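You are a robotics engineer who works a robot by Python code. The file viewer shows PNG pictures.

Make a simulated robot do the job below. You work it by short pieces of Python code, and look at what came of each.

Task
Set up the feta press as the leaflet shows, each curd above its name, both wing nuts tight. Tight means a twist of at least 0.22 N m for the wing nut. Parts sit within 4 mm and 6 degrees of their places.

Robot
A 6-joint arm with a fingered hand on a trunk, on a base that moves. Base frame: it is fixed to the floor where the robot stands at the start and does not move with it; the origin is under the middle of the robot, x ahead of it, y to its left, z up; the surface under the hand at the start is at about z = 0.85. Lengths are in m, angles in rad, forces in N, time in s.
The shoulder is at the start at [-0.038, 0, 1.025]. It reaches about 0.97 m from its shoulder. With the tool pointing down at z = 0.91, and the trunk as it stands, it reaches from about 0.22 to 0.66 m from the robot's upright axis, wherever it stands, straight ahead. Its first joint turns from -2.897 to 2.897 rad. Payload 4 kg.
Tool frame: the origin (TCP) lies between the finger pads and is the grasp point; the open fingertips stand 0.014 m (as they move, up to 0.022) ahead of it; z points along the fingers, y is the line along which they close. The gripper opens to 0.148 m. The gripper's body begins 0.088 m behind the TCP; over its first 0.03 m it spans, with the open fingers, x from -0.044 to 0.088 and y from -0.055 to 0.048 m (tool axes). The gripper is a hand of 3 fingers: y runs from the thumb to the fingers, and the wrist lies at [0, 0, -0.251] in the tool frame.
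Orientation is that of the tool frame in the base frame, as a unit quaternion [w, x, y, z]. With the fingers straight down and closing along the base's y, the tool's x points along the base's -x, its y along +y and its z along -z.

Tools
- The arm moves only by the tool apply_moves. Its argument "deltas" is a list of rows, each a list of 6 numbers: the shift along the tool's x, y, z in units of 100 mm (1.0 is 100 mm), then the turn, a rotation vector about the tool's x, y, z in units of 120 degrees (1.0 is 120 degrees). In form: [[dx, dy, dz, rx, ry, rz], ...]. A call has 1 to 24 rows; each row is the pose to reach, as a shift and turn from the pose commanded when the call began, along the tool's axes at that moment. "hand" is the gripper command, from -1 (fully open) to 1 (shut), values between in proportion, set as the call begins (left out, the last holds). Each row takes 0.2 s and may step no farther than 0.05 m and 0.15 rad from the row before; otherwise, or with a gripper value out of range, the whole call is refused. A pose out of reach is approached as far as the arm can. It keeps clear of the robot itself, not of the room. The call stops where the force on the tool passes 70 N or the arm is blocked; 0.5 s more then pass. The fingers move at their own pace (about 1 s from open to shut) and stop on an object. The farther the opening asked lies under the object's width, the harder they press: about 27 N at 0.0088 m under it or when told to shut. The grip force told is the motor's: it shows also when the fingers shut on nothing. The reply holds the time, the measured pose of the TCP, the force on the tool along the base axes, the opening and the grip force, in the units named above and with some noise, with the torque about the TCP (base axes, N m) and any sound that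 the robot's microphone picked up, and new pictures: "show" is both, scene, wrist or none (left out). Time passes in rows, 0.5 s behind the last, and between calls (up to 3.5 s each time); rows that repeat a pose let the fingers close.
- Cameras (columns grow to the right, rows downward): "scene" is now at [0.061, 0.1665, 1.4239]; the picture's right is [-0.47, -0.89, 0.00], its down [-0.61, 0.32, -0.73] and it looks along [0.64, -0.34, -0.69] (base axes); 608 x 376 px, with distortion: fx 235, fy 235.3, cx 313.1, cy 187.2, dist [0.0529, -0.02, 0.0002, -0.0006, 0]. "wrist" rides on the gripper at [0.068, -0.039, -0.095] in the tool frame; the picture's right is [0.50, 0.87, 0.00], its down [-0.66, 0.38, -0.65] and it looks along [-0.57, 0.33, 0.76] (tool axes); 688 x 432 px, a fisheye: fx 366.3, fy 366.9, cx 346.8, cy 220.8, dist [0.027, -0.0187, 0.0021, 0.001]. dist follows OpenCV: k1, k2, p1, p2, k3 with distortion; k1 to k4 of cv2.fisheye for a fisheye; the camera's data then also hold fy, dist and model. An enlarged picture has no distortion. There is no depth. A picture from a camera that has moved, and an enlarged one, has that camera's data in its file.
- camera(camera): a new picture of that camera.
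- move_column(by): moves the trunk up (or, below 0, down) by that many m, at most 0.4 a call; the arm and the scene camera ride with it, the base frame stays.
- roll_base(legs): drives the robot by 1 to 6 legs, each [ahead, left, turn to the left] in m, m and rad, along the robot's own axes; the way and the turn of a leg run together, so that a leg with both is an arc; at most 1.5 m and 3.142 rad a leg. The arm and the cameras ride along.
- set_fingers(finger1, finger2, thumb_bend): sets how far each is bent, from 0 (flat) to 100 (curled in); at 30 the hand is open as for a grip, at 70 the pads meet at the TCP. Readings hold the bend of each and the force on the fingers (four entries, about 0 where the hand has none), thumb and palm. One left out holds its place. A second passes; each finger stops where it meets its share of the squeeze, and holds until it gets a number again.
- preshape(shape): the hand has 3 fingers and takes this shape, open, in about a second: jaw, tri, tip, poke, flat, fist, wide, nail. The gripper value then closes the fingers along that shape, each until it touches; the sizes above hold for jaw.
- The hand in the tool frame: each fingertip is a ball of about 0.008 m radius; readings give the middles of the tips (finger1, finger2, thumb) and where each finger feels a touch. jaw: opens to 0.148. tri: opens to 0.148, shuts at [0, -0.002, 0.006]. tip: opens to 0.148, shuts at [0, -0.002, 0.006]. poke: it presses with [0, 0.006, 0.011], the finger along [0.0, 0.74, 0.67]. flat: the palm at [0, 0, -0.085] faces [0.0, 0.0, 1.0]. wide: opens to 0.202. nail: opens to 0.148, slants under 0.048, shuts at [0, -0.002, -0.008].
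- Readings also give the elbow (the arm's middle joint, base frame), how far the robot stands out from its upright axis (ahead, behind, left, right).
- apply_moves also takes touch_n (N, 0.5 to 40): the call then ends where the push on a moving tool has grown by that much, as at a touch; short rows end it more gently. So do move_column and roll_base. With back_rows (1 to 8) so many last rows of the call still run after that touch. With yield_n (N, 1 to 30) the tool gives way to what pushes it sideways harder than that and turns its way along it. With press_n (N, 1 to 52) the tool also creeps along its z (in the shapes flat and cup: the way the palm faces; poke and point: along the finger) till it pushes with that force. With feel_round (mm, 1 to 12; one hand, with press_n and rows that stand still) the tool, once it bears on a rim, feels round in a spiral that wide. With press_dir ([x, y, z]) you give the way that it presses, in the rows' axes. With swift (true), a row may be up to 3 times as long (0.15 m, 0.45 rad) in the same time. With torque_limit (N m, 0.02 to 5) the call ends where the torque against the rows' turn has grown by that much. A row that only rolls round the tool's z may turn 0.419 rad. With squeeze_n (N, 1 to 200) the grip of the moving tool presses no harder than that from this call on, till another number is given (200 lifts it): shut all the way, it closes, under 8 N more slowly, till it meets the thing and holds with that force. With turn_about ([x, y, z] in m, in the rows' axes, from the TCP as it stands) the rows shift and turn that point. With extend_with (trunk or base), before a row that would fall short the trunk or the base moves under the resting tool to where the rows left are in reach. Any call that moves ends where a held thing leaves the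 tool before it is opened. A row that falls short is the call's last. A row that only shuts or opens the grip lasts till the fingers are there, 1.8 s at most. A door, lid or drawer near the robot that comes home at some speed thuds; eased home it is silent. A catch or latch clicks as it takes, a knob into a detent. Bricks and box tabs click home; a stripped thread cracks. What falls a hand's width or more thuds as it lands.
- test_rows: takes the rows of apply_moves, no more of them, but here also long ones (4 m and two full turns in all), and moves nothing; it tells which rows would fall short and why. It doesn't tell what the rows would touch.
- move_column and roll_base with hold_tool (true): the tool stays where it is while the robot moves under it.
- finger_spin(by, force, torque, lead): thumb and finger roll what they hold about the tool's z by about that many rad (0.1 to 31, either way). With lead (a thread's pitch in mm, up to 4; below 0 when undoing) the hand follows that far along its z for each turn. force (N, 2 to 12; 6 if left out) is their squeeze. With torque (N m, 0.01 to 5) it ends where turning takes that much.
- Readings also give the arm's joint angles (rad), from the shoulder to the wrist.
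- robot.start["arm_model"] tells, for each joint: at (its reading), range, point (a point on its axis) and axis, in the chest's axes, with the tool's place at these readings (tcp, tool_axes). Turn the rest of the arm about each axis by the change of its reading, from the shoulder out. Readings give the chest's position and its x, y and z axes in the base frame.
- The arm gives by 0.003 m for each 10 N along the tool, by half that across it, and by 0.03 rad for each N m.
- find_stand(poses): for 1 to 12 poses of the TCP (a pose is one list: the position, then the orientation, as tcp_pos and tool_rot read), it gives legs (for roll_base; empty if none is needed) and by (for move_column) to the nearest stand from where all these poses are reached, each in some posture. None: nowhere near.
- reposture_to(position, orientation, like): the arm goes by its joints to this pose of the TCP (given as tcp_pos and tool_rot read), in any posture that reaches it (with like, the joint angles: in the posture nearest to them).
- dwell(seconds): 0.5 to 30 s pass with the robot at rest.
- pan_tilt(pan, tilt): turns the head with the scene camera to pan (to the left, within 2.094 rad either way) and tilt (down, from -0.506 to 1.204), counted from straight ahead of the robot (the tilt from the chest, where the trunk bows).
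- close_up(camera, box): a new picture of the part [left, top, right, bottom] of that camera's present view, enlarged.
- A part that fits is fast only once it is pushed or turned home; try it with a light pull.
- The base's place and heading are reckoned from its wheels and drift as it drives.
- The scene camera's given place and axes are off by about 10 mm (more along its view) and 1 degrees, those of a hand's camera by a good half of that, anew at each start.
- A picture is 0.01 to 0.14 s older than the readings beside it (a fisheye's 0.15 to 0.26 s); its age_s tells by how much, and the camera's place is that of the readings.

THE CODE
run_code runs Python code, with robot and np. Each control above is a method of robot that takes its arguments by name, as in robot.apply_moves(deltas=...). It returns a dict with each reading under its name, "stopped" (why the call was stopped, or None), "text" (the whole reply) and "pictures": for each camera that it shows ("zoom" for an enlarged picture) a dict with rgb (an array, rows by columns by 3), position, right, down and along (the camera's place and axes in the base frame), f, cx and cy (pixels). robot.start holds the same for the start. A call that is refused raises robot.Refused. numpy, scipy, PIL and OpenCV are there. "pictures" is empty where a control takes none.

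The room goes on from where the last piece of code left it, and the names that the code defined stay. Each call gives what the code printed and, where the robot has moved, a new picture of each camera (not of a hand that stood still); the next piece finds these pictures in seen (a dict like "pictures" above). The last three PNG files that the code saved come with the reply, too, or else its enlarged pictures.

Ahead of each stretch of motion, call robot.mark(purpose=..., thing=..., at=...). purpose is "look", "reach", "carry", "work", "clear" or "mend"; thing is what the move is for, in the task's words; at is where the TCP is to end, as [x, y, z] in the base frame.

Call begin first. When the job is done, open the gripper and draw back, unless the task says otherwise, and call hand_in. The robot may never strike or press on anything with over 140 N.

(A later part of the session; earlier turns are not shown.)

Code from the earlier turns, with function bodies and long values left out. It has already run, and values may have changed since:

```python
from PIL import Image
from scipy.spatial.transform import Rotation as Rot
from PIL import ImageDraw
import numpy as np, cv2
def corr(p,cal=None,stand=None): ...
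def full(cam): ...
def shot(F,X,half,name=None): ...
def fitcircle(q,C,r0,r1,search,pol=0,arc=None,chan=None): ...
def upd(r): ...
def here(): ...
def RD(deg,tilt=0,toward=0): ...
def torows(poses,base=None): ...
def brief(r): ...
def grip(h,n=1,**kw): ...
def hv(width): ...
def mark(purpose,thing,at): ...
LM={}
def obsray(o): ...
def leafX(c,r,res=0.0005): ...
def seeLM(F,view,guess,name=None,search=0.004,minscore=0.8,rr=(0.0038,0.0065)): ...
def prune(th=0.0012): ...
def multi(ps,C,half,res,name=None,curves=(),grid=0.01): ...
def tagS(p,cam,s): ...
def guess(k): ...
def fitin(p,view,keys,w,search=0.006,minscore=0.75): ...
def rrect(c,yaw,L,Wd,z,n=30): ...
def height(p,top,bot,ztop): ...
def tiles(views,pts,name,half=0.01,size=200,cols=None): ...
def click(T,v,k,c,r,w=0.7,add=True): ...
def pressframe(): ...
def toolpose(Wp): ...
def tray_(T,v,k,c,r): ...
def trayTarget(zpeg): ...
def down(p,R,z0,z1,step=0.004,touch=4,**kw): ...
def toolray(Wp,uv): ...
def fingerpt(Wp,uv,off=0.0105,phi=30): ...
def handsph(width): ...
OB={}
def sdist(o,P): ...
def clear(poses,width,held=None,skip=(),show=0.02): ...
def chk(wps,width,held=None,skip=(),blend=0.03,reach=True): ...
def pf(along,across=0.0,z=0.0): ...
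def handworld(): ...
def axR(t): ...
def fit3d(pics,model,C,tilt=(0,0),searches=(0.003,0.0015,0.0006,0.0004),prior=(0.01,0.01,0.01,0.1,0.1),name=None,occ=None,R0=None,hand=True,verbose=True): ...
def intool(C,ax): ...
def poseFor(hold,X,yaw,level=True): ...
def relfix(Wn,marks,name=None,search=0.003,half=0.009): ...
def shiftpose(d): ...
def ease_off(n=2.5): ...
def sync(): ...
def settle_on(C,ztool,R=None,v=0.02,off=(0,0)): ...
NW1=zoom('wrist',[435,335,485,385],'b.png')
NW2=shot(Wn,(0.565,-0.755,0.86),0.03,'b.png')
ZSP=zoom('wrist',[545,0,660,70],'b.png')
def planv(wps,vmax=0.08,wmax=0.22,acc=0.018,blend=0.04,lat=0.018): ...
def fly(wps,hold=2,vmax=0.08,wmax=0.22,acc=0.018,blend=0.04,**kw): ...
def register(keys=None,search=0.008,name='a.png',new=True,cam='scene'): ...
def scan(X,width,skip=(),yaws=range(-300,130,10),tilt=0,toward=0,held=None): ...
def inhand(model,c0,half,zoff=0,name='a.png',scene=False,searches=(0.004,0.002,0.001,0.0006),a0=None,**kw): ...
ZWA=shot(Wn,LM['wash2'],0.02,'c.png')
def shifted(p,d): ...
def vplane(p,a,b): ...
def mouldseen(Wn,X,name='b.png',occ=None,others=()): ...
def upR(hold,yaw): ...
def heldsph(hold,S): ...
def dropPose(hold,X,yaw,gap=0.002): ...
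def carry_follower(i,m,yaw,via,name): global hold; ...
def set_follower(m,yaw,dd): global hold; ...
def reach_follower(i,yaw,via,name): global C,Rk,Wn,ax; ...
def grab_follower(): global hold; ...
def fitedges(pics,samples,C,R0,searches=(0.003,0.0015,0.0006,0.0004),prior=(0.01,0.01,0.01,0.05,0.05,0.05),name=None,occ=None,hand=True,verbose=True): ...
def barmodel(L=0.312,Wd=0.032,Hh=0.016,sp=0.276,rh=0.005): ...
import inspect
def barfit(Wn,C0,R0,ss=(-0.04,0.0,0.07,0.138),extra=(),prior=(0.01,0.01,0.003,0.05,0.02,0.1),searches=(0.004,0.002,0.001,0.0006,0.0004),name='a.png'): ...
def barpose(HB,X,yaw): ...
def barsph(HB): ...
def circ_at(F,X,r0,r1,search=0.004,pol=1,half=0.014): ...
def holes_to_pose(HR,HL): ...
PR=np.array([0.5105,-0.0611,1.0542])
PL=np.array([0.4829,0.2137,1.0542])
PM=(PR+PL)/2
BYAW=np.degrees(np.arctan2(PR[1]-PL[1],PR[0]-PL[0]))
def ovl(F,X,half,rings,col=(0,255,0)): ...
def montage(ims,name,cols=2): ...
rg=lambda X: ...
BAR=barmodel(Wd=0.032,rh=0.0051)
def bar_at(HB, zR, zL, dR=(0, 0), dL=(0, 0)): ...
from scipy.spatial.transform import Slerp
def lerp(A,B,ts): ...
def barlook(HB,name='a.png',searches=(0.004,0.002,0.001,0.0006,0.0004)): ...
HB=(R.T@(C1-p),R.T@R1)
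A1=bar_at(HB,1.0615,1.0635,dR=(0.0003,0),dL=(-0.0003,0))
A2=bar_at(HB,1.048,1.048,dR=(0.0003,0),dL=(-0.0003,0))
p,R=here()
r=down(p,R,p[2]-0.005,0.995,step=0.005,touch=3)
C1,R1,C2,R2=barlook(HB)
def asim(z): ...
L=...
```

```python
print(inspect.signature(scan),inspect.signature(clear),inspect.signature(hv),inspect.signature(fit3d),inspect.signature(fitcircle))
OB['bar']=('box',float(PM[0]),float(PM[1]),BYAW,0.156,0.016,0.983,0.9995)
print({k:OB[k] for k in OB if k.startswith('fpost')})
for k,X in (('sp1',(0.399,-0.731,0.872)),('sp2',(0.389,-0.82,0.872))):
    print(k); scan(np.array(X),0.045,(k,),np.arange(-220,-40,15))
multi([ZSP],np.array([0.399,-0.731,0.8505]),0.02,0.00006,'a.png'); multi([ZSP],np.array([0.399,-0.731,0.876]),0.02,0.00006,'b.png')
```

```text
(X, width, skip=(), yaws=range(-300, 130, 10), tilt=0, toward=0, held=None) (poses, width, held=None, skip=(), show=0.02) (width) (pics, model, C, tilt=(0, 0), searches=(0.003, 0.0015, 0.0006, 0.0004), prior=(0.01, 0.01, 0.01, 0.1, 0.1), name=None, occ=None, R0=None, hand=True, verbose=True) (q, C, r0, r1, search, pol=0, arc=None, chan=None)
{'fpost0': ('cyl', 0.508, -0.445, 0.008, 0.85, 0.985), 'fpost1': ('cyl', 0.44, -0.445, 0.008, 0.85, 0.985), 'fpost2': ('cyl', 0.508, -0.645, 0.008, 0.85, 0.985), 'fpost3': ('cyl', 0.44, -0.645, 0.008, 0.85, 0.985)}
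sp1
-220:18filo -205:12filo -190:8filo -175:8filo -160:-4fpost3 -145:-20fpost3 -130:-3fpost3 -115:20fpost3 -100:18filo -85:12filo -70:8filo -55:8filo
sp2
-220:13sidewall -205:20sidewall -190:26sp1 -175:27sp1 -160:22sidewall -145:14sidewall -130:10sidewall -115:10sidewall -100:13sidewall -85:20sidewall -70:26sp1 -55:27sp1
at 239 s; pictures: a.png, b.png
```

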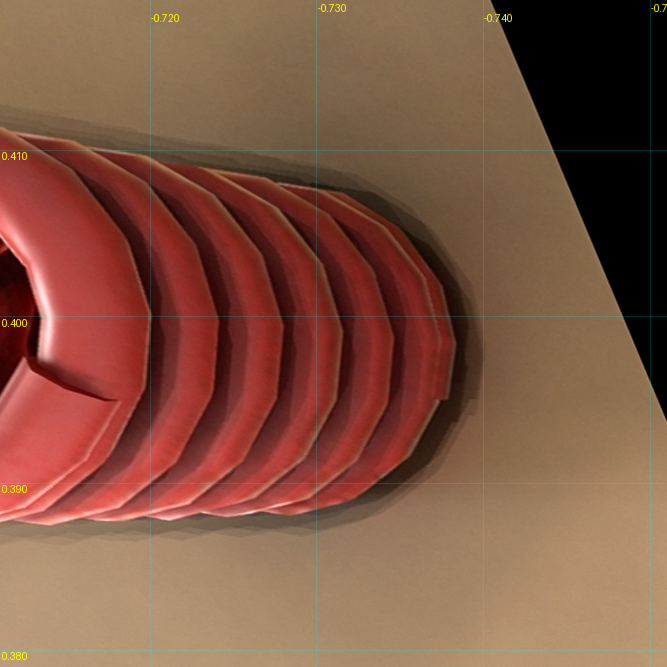

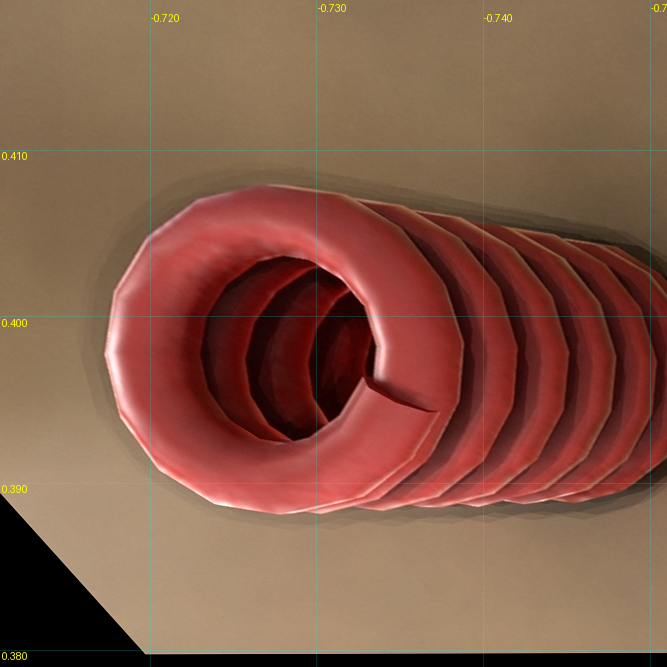

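```python
import cv2
from scipy.optimize import least_squares
from scipy import ndimage as ndi
def sprpts(H=0.0265,Ro=0.0098,rw=0.0022):
    th=np.linspace(0,2*np.pi,96,endpoint=False); P=[]
    for z0,ph in ((-rw,np.linspace(-0.8,2.0,16)),(-H+rw,np.linspace(-2.0,0.8,16))):
        for f_ in ph:
            r_=Ro-rw+rw*np.cos(f_); P.append(np.c_[r_*np.cos(th),r_*np.sin(th),np.full_like(th,z0+rw*np.sin(f_))])
    return np.vstack(P)
def pproj(q,X):
    d=X-q['position']; A=np.array([q['right'],q['down'],q['along']]); c=np.linalg.solve(A.T,d.T).T
    return np.c_[q['cx']+q['f']*c[:,0]/c[:,2],q['cy']+q['f']*c[:,1]/c[:,2]]
def redmask(q,seed=None):
    a=cv2.GaussianBlur(q['rgb'].astype(np.float32),(0,0),1.0); R_,G_,B_=a[...,0],a[...,1],a[...,2]
    m=((R_-G_)/(R_+G_+8)>0.2)&((G_-B_)/(R_+4)<0.12); m=ndi.binary_opening(m,iterations=2)
    lab,n=ndi.label(ndi.binary_closing(m,iterations=4)); sz=ndi.sum(m,lab,range(1,n+1))
    if seed is not None:
        cs=np.array(ndi.center_of_mass(m,lab,range(1,n+1)))[:,::-1]; sz=sz/(1+(np.linalg.norm(cs-seed,axis=1)/120)**2)
    m&=lab==(1+np.argmax(sz)); fin=ndi.binary_dilation((B_>R_*1.08)&(B_>25),iterations=10)
    return m,fin
def axR(ax):
    ax=np.array(ax,float); ax/=np.linalg.norm(ax); k=np.cross([0,0,1.],ax); s=np.linalg.norm(k); return Rot.from_rotvec(k/max(s,1e-12)*np.arcsin(min(s,1))).as_matrix()
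def sprfit(pics,C,ax=(0,0,1),sig=(0.01,0.01,0.01,0.1,0.1),name=None,shape=None,freeshape=False,base=None):
    C=np.array(C,float); ax=np.array(ax,float); shape=SPRS if shape is None else shape; D=[]
    for p_ in pics:
        q=corr(p_); m,fin=redmask(q,pproj(q,C[None]-[0,0,0.01])[0]); ys,xs=np.nonzero(m); U=np.c_[xs,ys].astype(float)
        N=np.c_[np.cos(np.radians(np.arange(0,360,3))),np.sin(np.radians(np.arange(0,360,3)))]; S=U@N.T; i=S.argmax(0); Us=U[i].astype(int)
        ok=~fin[Us[:,1],Us[:,0]]&(Us[:,0]>2)&(Us[:,1]>2)&(Us[:,0]<m.shape[1]-3)&(Us[:,1]<m.shape[0]-3)
        D.append((q,N[ok],S.max(0)[ok]+0.5,np.linalg.norm(C-q['position'])/q['f'],Us[ok],m))
    def model(x):
        sh=(shape[0]+x[5],shape[1]+x[6],shape[2]) if freeshape else shape
        a=np.array([ax[0]/ax[2]+x[3],ax[1]/ax[2]+x[4],1]); a/=np.linalg.norm(a); c=C+x[:3]
        if base is not None: c=c.copy(); c[2]=base+sh[0]
        return c,a,sh,c+sprpts(*sh)@axR(a).T
    def res(x):
        c,a,sh,X=model(x); o=[((pproj(q,X)@N.T).max(0)-h)*s/0.0004 for q,N,h,s,_,_ in D]
        return np.r_[np.concatenate(o),x[:5]/np.array(sig),x[5:]/0.003]
    f=least_squares(res,np.zeros(7),x_scale=[1e-3]*3+[.05,.05,1e-3,1e-3],loss='soft_l1',diff_step=None); c,a,sh,X=model(f.x); rr=res(f.x)[:-7]*0.4
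    print('spring',c.round(4),'ax',a.round(3),'shape',np.round(sh,4),'rms mm',np.sqrt((rr**2).mean()).round(2),len(rr))
    if name:
        ims=[]
        for q,N,h,s,Us,m in D:
            a_=q['rgb'].astype(float); I=Image.fromarray(np.clip(a_*(230/max(np.percentile(a_,99),60)),0,255).astype(np.uint8)); Dr=ImageDraw.Draw(I); hull=cv2.convexHull(pproj(q,X).astype(np.float32))[:,0]
            Dr.line([tuple(map(float,u)) for u in list(hull)+[hull[0]]],fill=(0,255,0))
            for u in Us: Dr.ellipse([u[0]-1,u[1]-1,u[0]+1,u[1]+1],fill=(255,255,0))
            ims.append(I)
        montage(ims,name,min(2,len(ims)))
    return c,a,sh
SPRS=(0.0265,0.0098,0.0022)
c,a,sh=sprfit([ZSP],[0.398,-0.729,0.877],sig=(0.01,0.01,0.01,1e-4,1e-4),freeshape=True,base=0.8505,name='a.png')
```

```text
spring [ 0.3979 -0.7294  0.8799] ax [ 0. -0.  1.] shape [0.0294 0.0096 0.0022] rms mm 0.3 120
at 239 s; pictures: a.png
```

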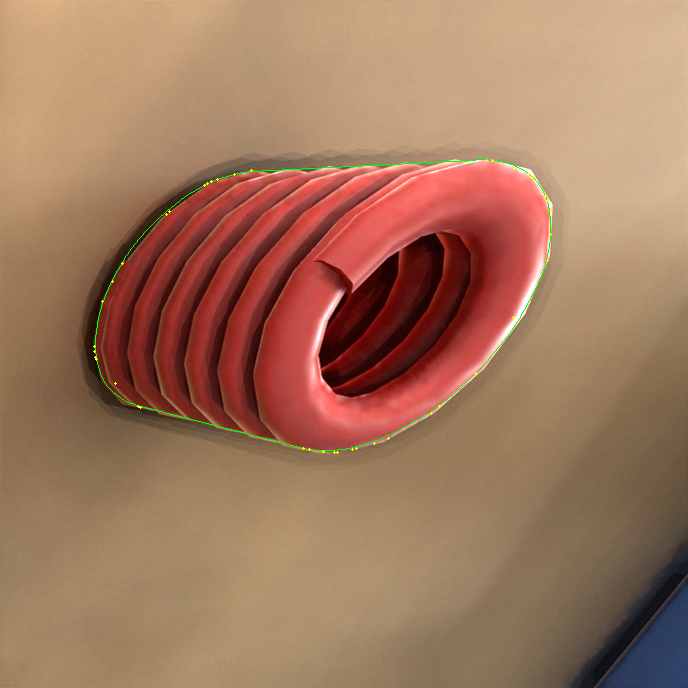

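```python
SPRS=(0.029,0.0096,0.0022)
SP1=np.array([0.398,-0.7294,0.8795]); OB['sp1']=('cyl',0.398,-0.7294,0.010,0.85,0.880); OB['sp2']=('cyl',0.389,-0.82,0.010,0.85,0.880)
p,R=here(); Rk=RD(-103)
wps=[(p+[0,0,0.05],R),(np.array([0.49,0.0,1.11]),RD(-88)),(np.array([0.44,-0.40,1.10]),RD(-96)),(np.array([0.395,-0.70,1.04]),Rk),(SP1+[0,0,0.10],Rk),(SP1+[0,0,0.03],Rk)]
chk(wps,0.06,skip=('bar',))
```

```text
clear mm (of 124): {}
every row is in reach
at 239 s; pictures: scene, wrist
```

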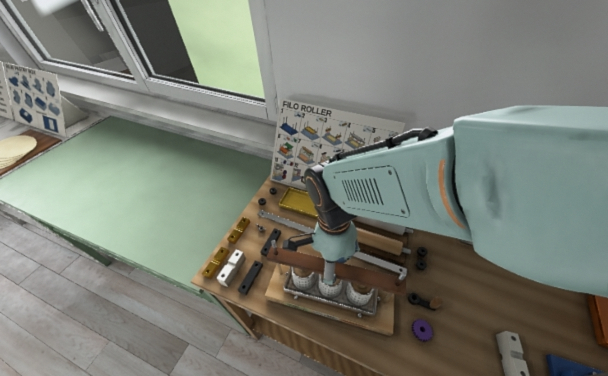

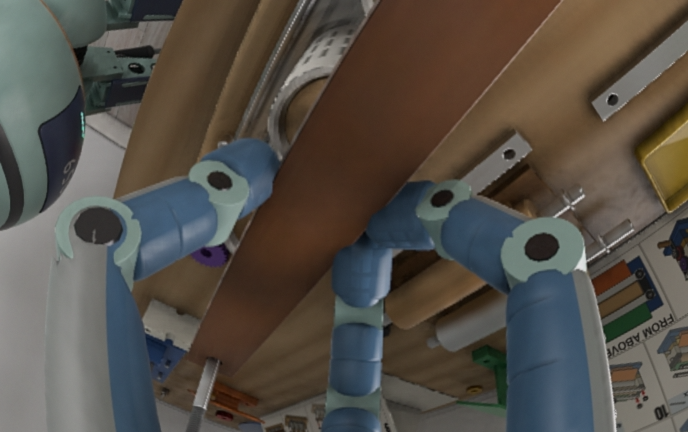

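```python
mark('clear','bar',p+[0,0,0.04])
r=fly([(p+[0,0,0.04],R)],hold=0,pre=1,hand=hv(0.06))
mark('reach','spring',SP1)
r=fly(wps[1:],hold=2,hand=hv(0.042))
```

```text
rows 4 k 1 t240.9 p[0.5075 0.0761 1.0376] yaw-84.9 tilt6.3 F[1.0, 0.5, -0.5] M[0.01, 0.0, 0.01] w0.0603 ff0.1 [0.0, 0.0, 0.1, 0.1, 0.1, 0.0] stop=None joints allow a turn about the tool's z of: [2.094, -3.665]
rows 21 k 1 t245.1 p[ 0.3991 -0.7271  0.9051] yaw-102.6 tilt0.3 F[-0.4, 0.4, 0.1] M[-0.03, -0.01, 0.02] w0.0417 ff0.1 [0.0, 0.1, 0.0, 0.1, 0.1, 0.0] stop=None mean force: [-0.37, -0.25, 0.17] joints allow a turn about the tool's z of: [4.014, -1.92]
at 245 s; pictures: scene, wrist
```

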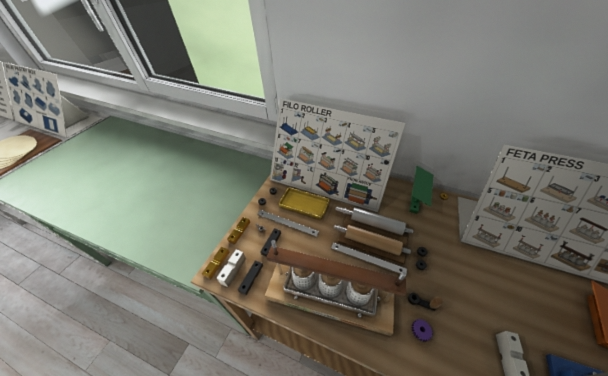

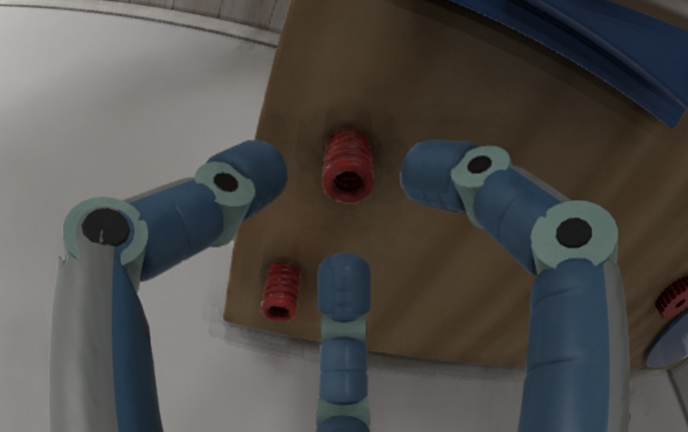

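```python
Wn=sync(); p,R=here(); print(p.round(4))
z1=shot(Wn,SP1-[0,0,0.014],0.022); z2=shot(Wn,np.array([0.389,-0.82,0.865]),0.025)
c1,a1,sh=sprfit([z1],SP1,sig=(0.01,0.01,0.01,1e-4,1e-4),freeshape=True,base=0.8505,name='a.png')
c2,a2,sh2=sprfit([z2],[0.389,-0.82,0.8795],sig=(0.01,0.01,0.01,1e-4,1e-4),freeshape=True,base=0.8505,name='b.png')
print(R.T@(c1-p))
Sn=full('scene'); C0,R0=holes_to_pose(np.r_[PR[:2],0.9993],np.r_[PL[:2],0.9993])
ex=[shot(Sn,C0+R0@np.array([s,0,0]),0.035) for s in (-0.125,0.125,-0.04,0.04)]
C1,R1=fitedges(ex,BAR,C0,R0,searches=(0.002,0.001,0.0006,0.0004),prior=(0.01,0.01,0.002,0.05,0.05,0.05),name='c.png')
print([((C1+R1@np.array([s,0,0])-P_)*1e3).round(1).tolist() for s,P_ in ((0.138,PR),(-0.138,PL))],R1[:,2].round(3))
```

```text
[ 0.3968 -0.7272  0.9061]
spring [ 0.3993 -0.7294  0.8798] ax [0. 0. 1.] shape [0.0293 0.0099 0.0022] rms mm 0.09 120
spring [ 0.3886 -0.8185  0.8802] ax [0. 0. 1.] shape [0.0297 0.0099 0.0022] rms mm 0.1 120
[-0.00165178  0.00289533  0.0262326 ]
fit [0.4967 0.0762 0.9992] rot deg [-0.37  0.92  0.01] n 414 med mm 0.06 {(0, 'b-1'): (24, 0.06), (0, 'e-1'): (15, -0.02), (0, 'h-1'): (35, 0.1), (0, 't-1'): (25, -0.01), (0, 't1'): (16, 0.07), (1, 'b-1'): (22, 0.03), (1, 'e1'): (15, -0.03), (1, 'h1'): (31, 0.07), (1, 't-1'): (20, -0.01), (1, 't1'): (22, 0.03), (2, 'b-1'): (31, 0.08), (2, 't-1'): (32, 0.02), (2, 't1'): (31, 0.14), (3, 'b-1'): (31, 0.07), (3, 't-1'): (31, 0.03), (3, 't1'): (33, 0.1)}
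[[0.0, 0.0, -54.3], [-0.0, -0.2, -55.6]] [0.016 0.006 1.   ]
at 245 s; pictures: a.png, b.png, c.png
```

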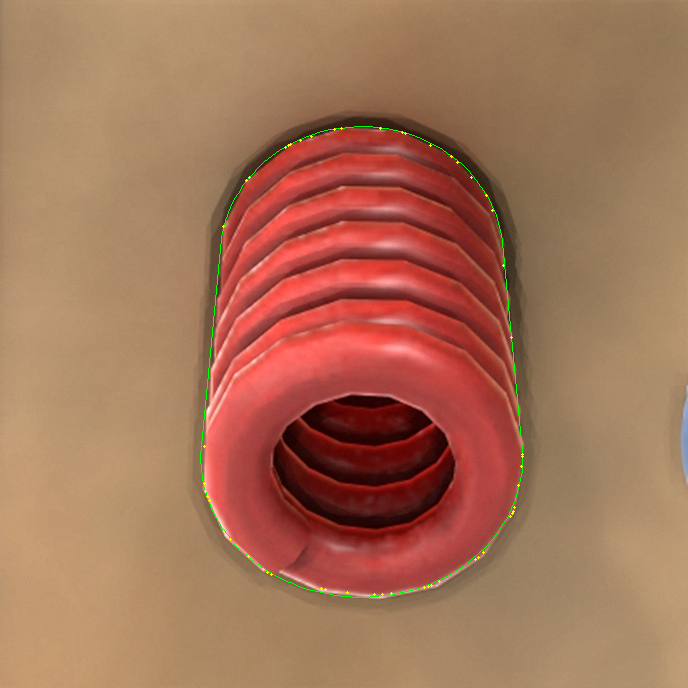

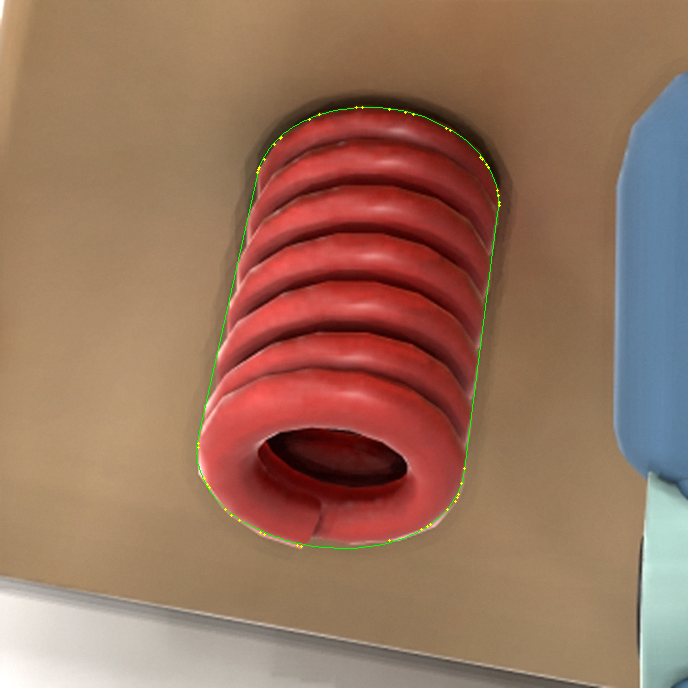

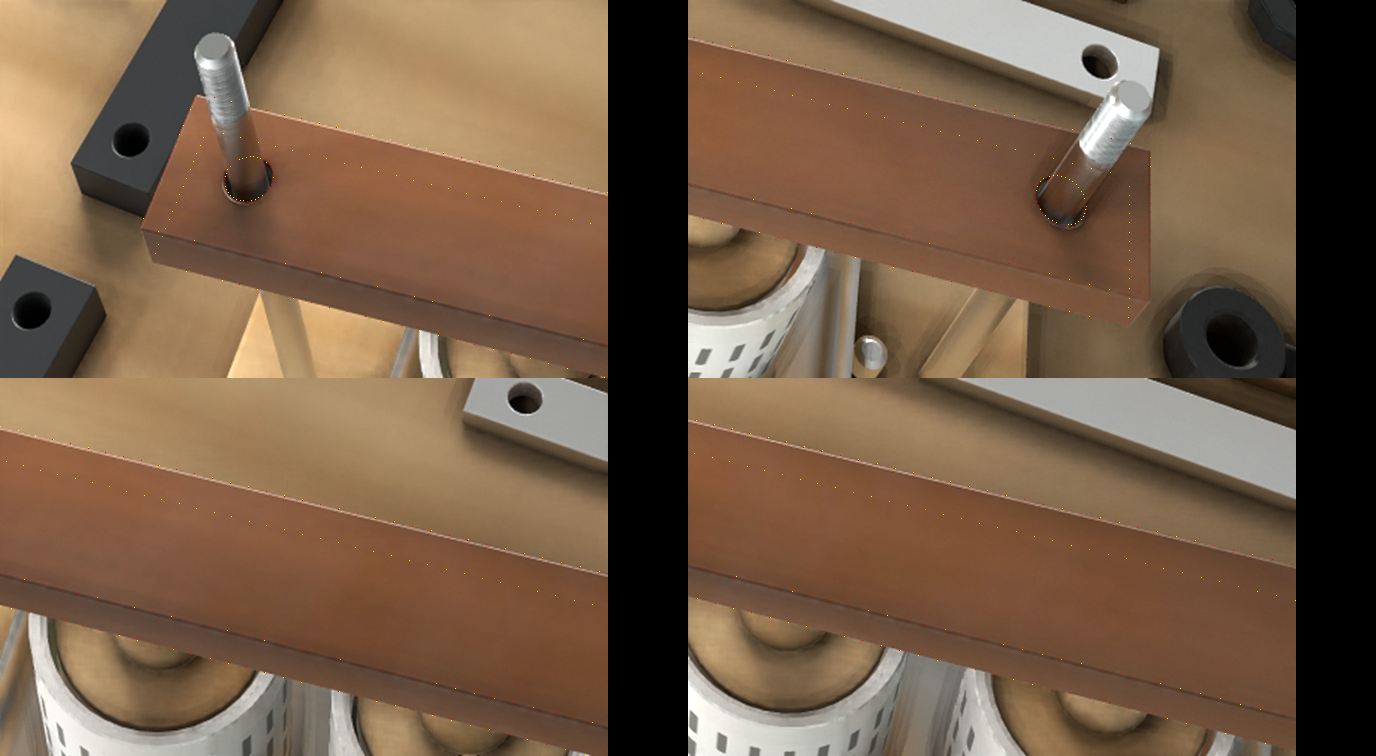

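```python
SPRS=(0.0295,0.0099,0.0022); SP2=np.array([0.388,-0.8185,0.880])
r=settle_on(c1,-0.004,R=Rk,v=0.02)
r=grip(1,squeeze_n=9); print(r['fingertips'],r['finger forces'],r.get('touch'))
```

```text
t246.2 p[ 0.3996 -0.7313  0.8754] yaw-103.3 tilt0.4 F[0.0, -0.3, 0.9] M[0.03, 0.0, -0.02] w0.0417 ff0.1 [0.0, 0.0, 0.0, 0.0, 0.0, 0.1] stop=None joints allow a turn about the tool's z of: [4.014, -1.92]
t248.0 p[ 0.3996 -0.7312  0.8757] yaw-103.2 tilt0.3 F[-0.3, -0.2, -0.4] M[-0.05, 0.0, 0.01] w0.0142 ff9.4 [8.6, 7.9, 0.1, 0.1, 8.1, 0.1] stop=None mean force: [-0.04, 0.09, 0.11] touch: [[0.0095, 0.0062, 0.0041], [-0.01, 0.0071, 0.005], [-0.0008, -0.0061, 0.0053]] joints allow a turn about the tool's z of: [4.014, -1.92]
[[0.0153, 0.0081, 0.0051], [-0.0143, 0.008, 0.005], [0.0, -0.011, 0.0048]] [8.6, 7.9, 0.1, 0.1, 8.1, 0.1] [[0.0095, 0.0062, 0.0041], [-0.01, 0.0071, 0.005], [-0.0008, -0.0061, 0.0053]]
at 248 s; pictures: scene, wrist
```

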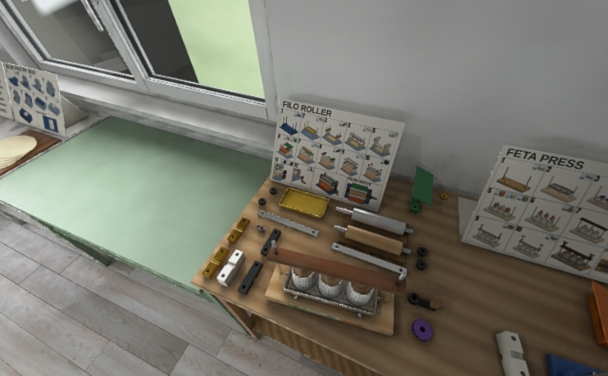

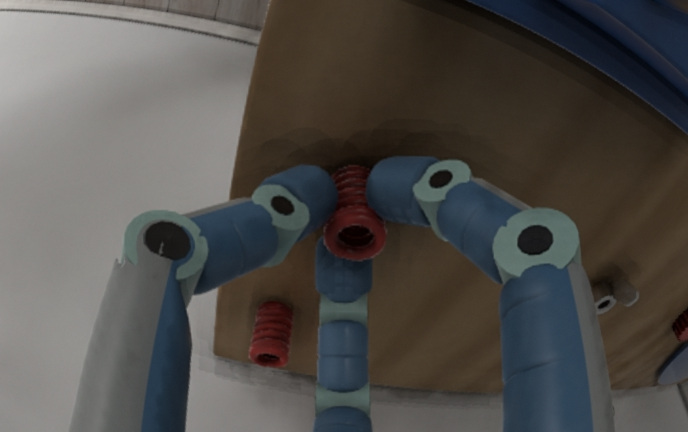

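```python
def spr_in(c0=(0,0.002,-0.004),a0=(0,0,-1.),sig=(0.01,0.01,0.002,0.1,0.1),name='a.png',Wn=None):
    Wn=sync() if Wn is None else Wn; p,R=here(); C=p+R@np.array(c0); z=shot(Wn,C-[0,0,0.014],0.024)
    c,a,_=sprfit([z],C,ax=R@np.array(a0),sig=sig,name=name); h=intool(c,a); print('hold',h[0].round(4),h[1].round(3),'bottom in tool',(h[0]-h[1]*SPRS[0]).round(4)); return Wn,c,a,h
Wn,c,a,hold=spr_in()
zn=shot(Wn,np.array([0.565,-0.755,0.86]),0.035); Image.fromarray(zn['rgb']).save('b.png'); NW3=zn
S=np.array([[0,0,0.005,0.011],[0,0,0.012,0.011],[0,0,0.02,0.011]])
del OB['sp1']
p,R=here(); pe,Re=poseFor(hold,PR+[0,0,0.0295+0.008],-100)
wps=[(p+[0,0,0.08],R),(np.array([0.395,-0.71,1.05]),R),(np.array([0.44,-0.40,1.12]),Re),(pe+[-0.005,-0.03,0.025],Re),(pe,Re)]
chk(wps,0.02,held=heldsph(hold,S))
```

```text
spring [ 0.4042 -0.7328  0.8789] ax [ 0.03  -0.021  0.999] shape [0.0295 0.0099 0.0022] rms mm 0.14 49
hold [-0.0013  0.0055 -0.0033] [-0.01   0.034 -0.999] bottom in tool [-0.001   0.0045  0.0261]
clear mm (of 106): {'postR': (5.7, 105)}
every row is in reach
at 248 s; pictures: scene, wrist, a.png, b.png
```

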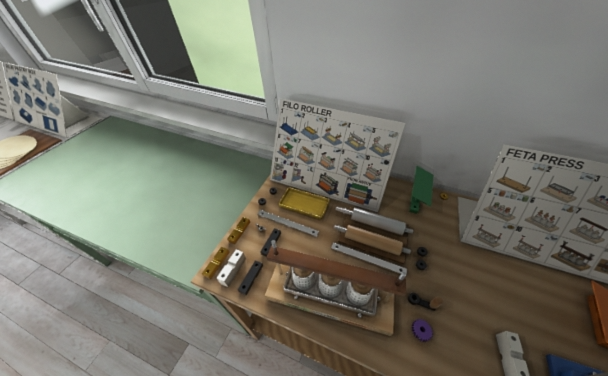

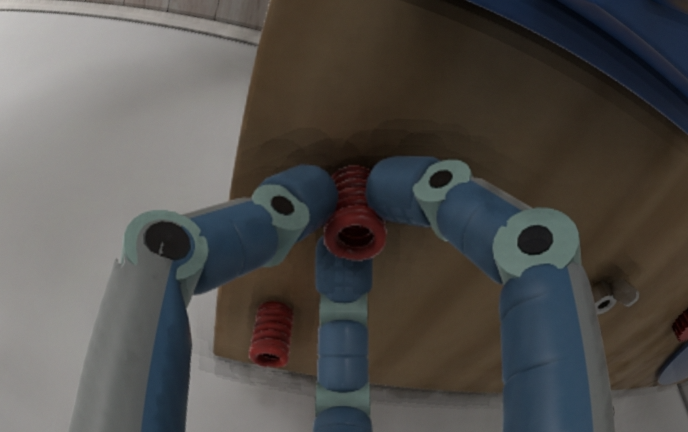

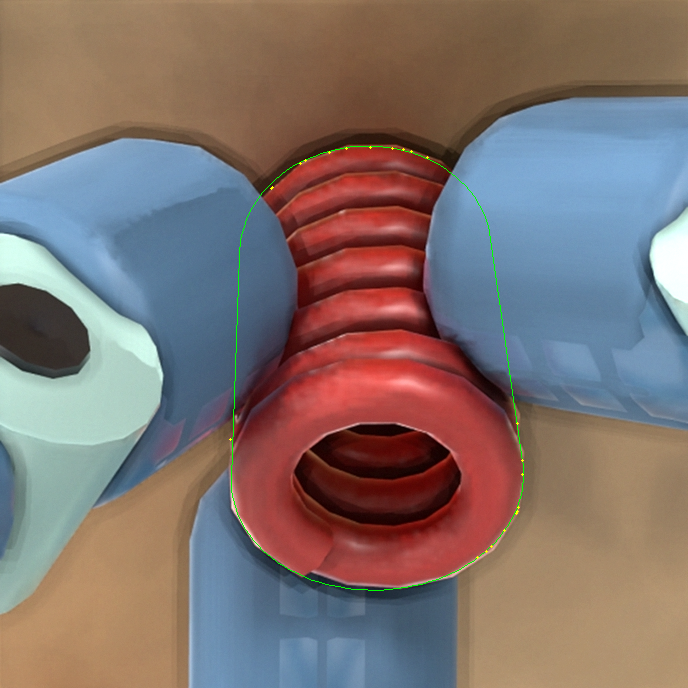

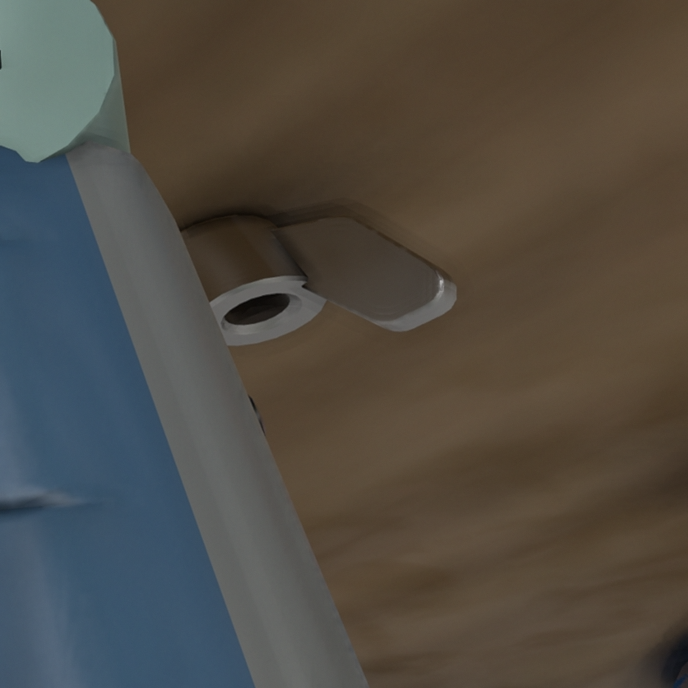

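```python
def camdir(yaw): return np.array([np.cos(np.radians(210+yaw)),np.sin(np.radians(210+yaw)),0])
pe,Re=poseFor(hold,PR+[0,0,0.0295+0.010]-camdir(-100)*0.010,-100)
wps=[(p+[0,0,0.08],R),(np.array([0.395,-0.71,1.05]),R),(np.array([0.44,-0.40,1.12]),Re),(pe+[-0.005,-0.03,0.02],Re),(pe,Re)]
mark('carry','spring',np.r_[PR[:2],1.025])
r=fly(wps,hold=2); print(r['fingertips'],r['finger forces'])
```

```text
rows 20 k 1 t252.1 p[ 0.5087 -0.0672  1.0869] yaw-99.9 tilt1.9 F[0.2, -0.4, -0.4] M[-0.01, 0.01, 0.0] w0.0141 ff9.1 [8.9, 8.6, 0.0, 0.1, 6.1, 0.0] stop=None mean force: [0.15, 0.03, -0.14] touch: [[0.0102, 0.0072, 0.0052], [-0.0078, 0.0078, 0.0053], [-0.0002, -0.0052, 0.005]] joints allow a turn about the tool's z of: [2.269, -3.665]
[[0.0144, 0.0089, 0.0058], [-0.0126, 0.008, 0.0051], [0.0, -0.011, 0.0048]] [8.9, 8.6, 0.0, 0.1, 6.1, 0.0]
at 252 s; pictures: scene, wrist
```

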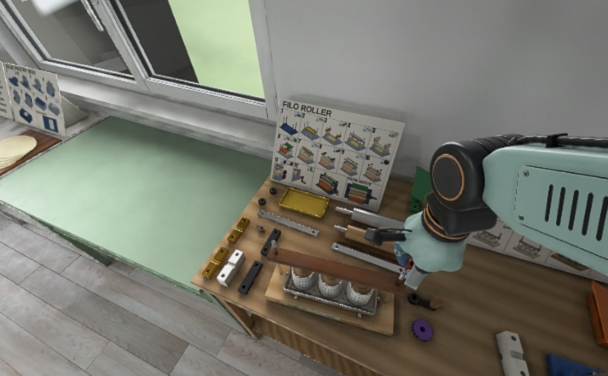

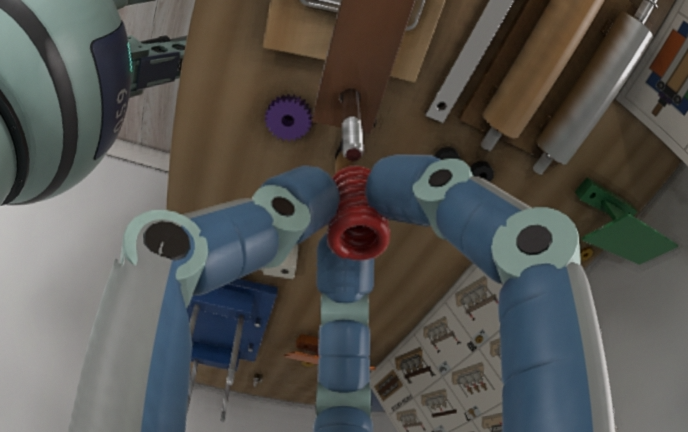

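```python
POSTM=[(0.003,0,'all'),(0.004,-0.0015,'near')]
def postfix(F,P,search=0.005,name=None):
    q=corr(shot(F,np.array(P),0.008+search)); f=fitcircle(q,np.array(P),0.00285,0.00305,search,pol=0); print('post seen',((f['X']-P)*1e3).round(2),round(f['r'],5),round(f['score'],2)); return f
Wn,c,a,hold=spr_in(hold[0],hold[1]); Sn=full('scene')
fw=postfix(Wn,PR); fs=postfix(Sn,PR,0.002)
zs=shot(Sn,c-[0,0,0.02],0.03); zw=shot(Wn,PR+[0,0,0.005],0.02)
montage([fw['img'].resize((376,376)),fs['img'].resize((376,376)),asim(zw),asim(zs)],'b.png',2)
```

```text
spring [ 0.5149 -0.0703  1.0923] ax [ 0.054 -0.015  0.998] shape [0.0295 0.0099 0.0022] rms mm 0.21 58
hold [-0.0014  0.0072 -0.003 ] [-0.02   0.084 -0.996] bottom in tool [-0.0008  0.0047  0.0263]
post seen [ 0.12 -1.22  0.  ] 0.00297 0.7
post seen [0.1  0.11 0.  ] 0.00286 0.48
at 252 s; pictures: a.png, b.png
```

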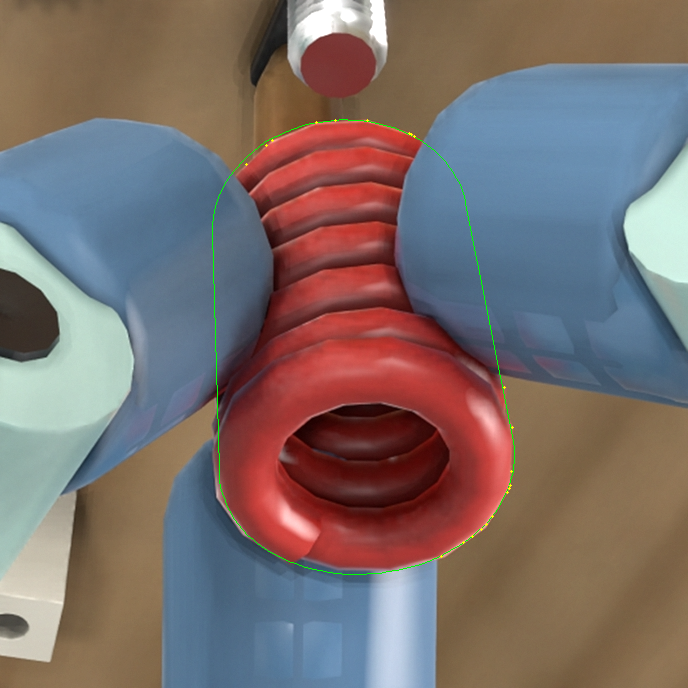

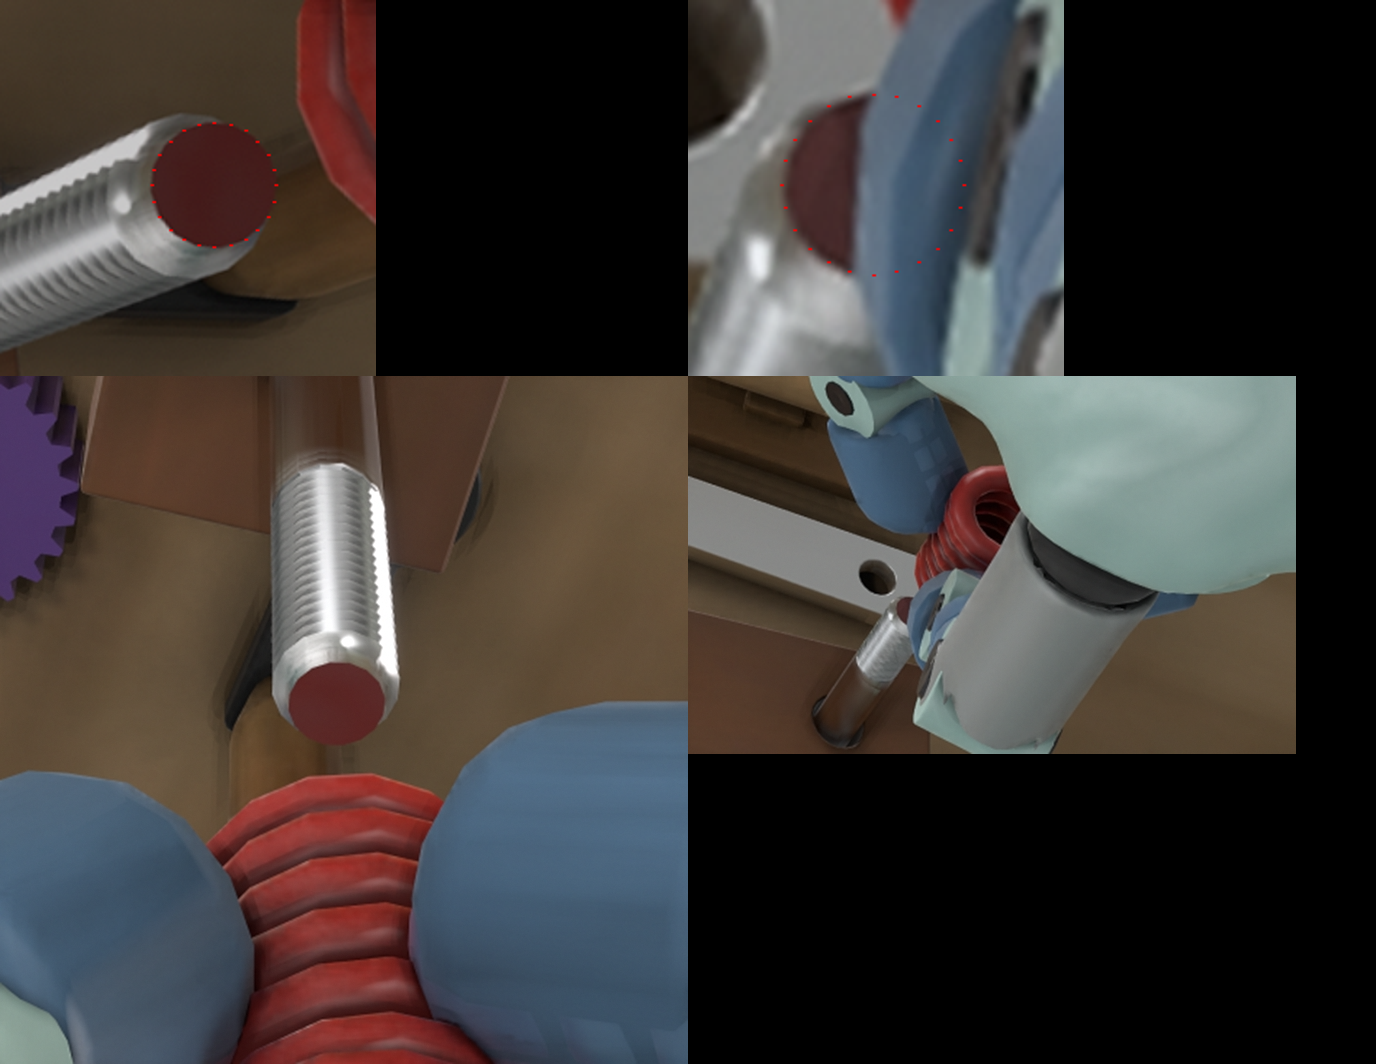

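```python
def thread_on(hold,Ptop,H,yaw,gap=0.003,depth=0.008,touch=2.5,v=0.012):
    p,R=here(); pa,Ra=poseFor(hold,Ptop+[0,0,H+gap],yaw)
    mid=p+(pa-p)*[0.75,0.75,0.35]; sl=Slerp([0,1],Rot.from_matrix([R,Ra]))
    poses=[(p+(pa-p)*[0.35,0.35,0.1],sl(0.4).as_matrix()),(mid,sl(0.8).as_matrix()),(p+(pa-p)*[1,1,0.7],Ra),(pa,Ra)]+[(pa-[0,0,d],Ra) for d in np.linspace(0,gap+depth,int(np.ceil((gap+depth)/0.0028))+1)[1:]]
    r=upd(robot.apply_moves(deltas=torows(poses),touch_n=touch)); brief(r); print('aim z',poses[-1][0].round(4),'touch would be at z',round(pa[2]-gap,4)); return r,pa,Ra
r,pa,Ra=thread_on(hold,fw['X'],SPRS[0],-100)
```

```text
t254.2 p[ 0.5054 -0.0603  1.0721] yaw-99.5 tilt4.8 F[0.6, -0.8, -0.8] M[-0.01, 0.01, 0.02] w0.0138 ff8.9 [9.7, 8.9, 0.0, 0.0, 5.4, 0.1] stop=None touch: [[0.0097, 0.007, 0.0052], [-0.0098, 0.0069, 0.0046], [0.0006, -0.0048, 0.0045]] joints allow a turn about the tool's z of: [2.094, -3.665]
aim z [ 0.5041 -0.0598  1.072 ] touch would be at z 1.08
at 254 s; pictures: scene, wrist
```

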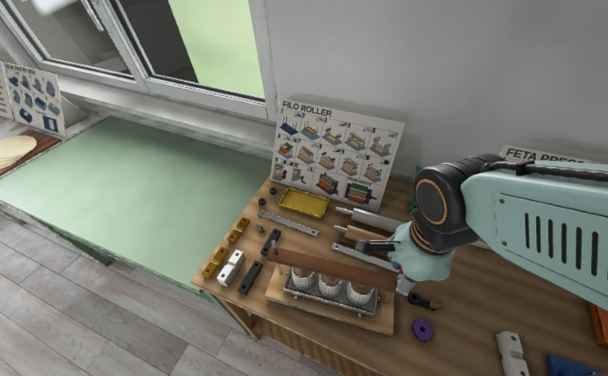

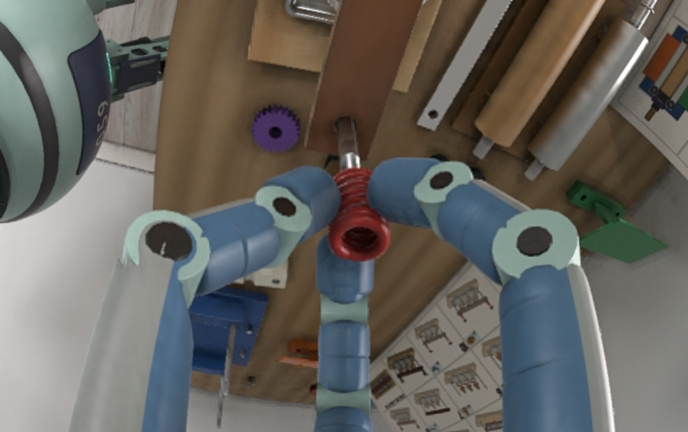

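```python
p,R=here()
r=down(p,R,p[2]-0.005,1.020,step=0.005,touch=3)
Wn,c,a,hold=spr_in(hold[0],hold[1])
```

```text
t257.2 p[ 0.5052 -0.0599  1.0207] yaw-99.5 tilt4.8 F[0.3, -0.1, 1.3] M[0.0, -0.01, -0.02] w0.0143 ff8.9 [10.1, 8.9, 0.0, 0.0, 4.9, 0.1] stop=stopped in row 11: the force on the tool changed by as much as was asked; the commanded pose now lies on the row's line, as far along as the tool got touch: [[0.0088, 0.0068, 0.0045], [-0.0093, 0.0074, 0.0051], [-0.0002, -0.0039, 0.0048]] joints allow a turn about the tool's z of: [2.094, -3.84] stopped in row 11: the force on the tool changed by as much as was asked; the commanded pose now lies on the row's line, as far along as the tool got
spring [ 0.5117 -0.0654  1.0234] ax [ 0.002 -0.101  0.995] shape [0.0295 0.0099 0.0022] rms mm 0.14 59
hold [-0.0041  0.0088 -0.0022] [-0.116  0.103 -0.988] bottom in tool [-0.0006  0.0058  0.0269]
at 257 s; pictures: scene, wrist, a.png
```

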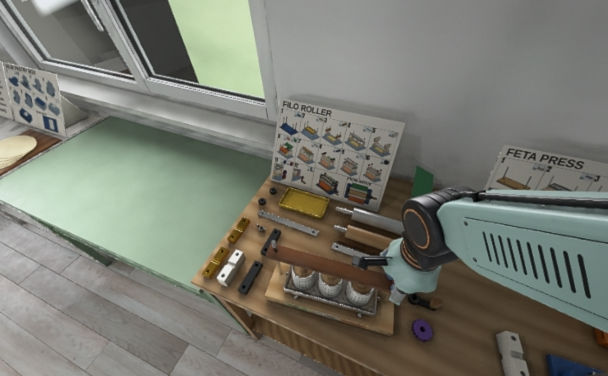

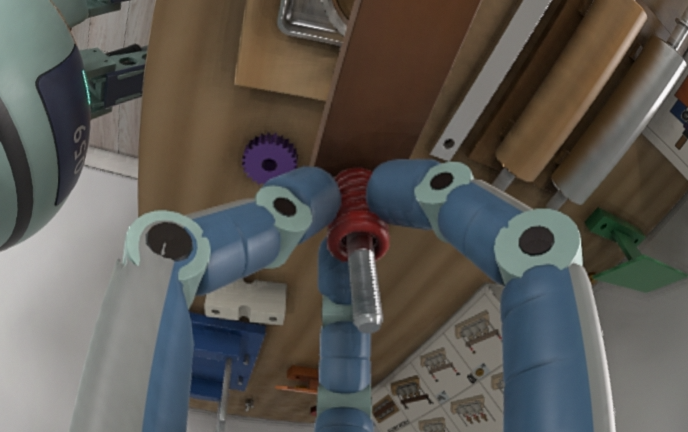

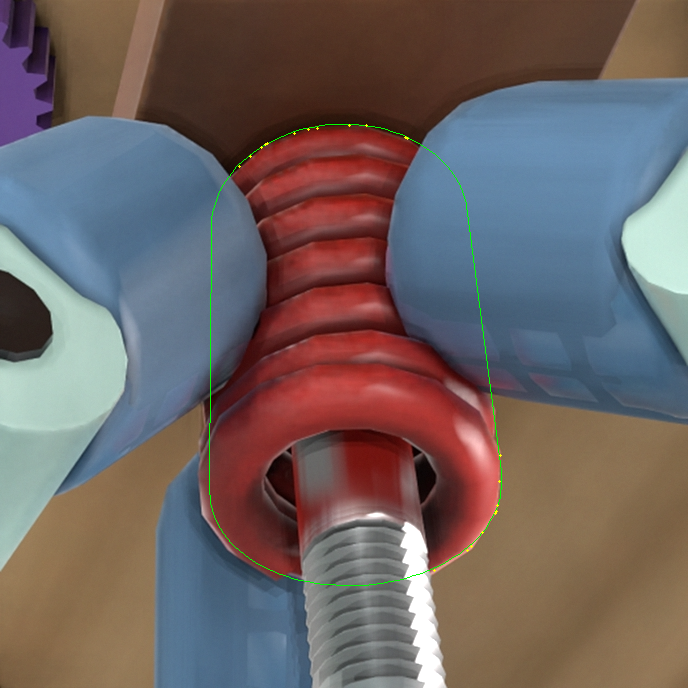

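```python
Sn=full('scene')
montage([ovl(Sn,np.r_[PL[:2],1.01],0.04,[(np.r_[PL[:2],z],0.0051) for z in (0.9993,1.0043,1.0093,1.0143)]),asim(shot(Sn,np.r_[PM[:2],0.99],0.1))],'a.png')
```

```text
at 257 s; pictures: a.png
```

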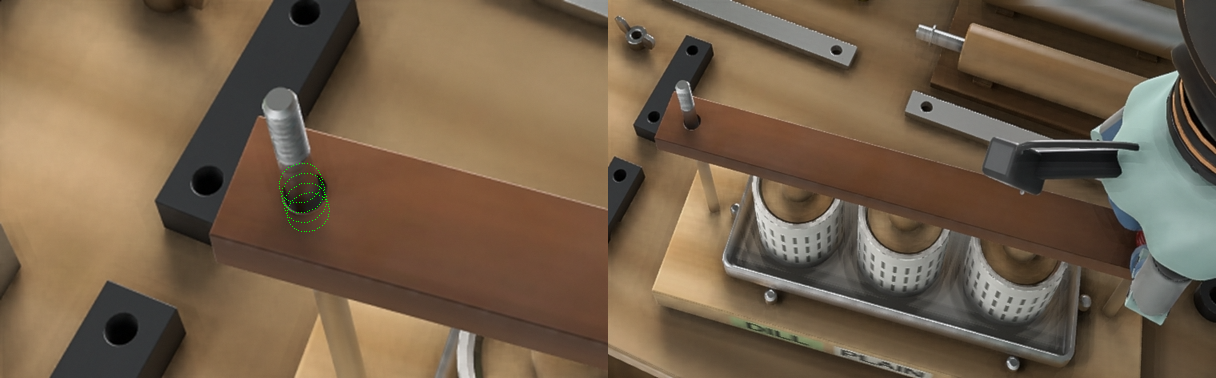

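```python
p,R=here()
mark('mend','spring',p+[0,0,0.004])
r=upd(robot.apply_moves(deltas=torows([(p+[0,0,d],R) for d in (0.0013,0.0026,0.0036,0.0042)]))); brief(r)
Sn=full('scene')
montage([ovl(Sn,np.r_[PL[:2],1.01],0.04,[(np.r_[PL[:2],z],0.0051) for z in (0.9993,)]),asim(shot(Sn,np.r_[PM[:2],0.99],0.1))],'a.png')
```

```text
t258.3 p[ 0.5045 -0.0593  1.0244] yaw-99.5 tilt4.8 F[-0.6, -0.3, -0.4] M[-0.04, 0.0, -0.01] w0.014 ff9.3 [9.8, 9.1, 0.0, 0.0, 4.8, 0.0] stop=None touch: [[0.0091, 0.0076, 0.0056], [-0.0093, 0.0082, 0.0046], [0.0004, -0.0048, 0.0063]] joints allow a turn about the tool's z of: [2.094, -3.84]
at 258 s; pictures: scene, wrist, a.png
```

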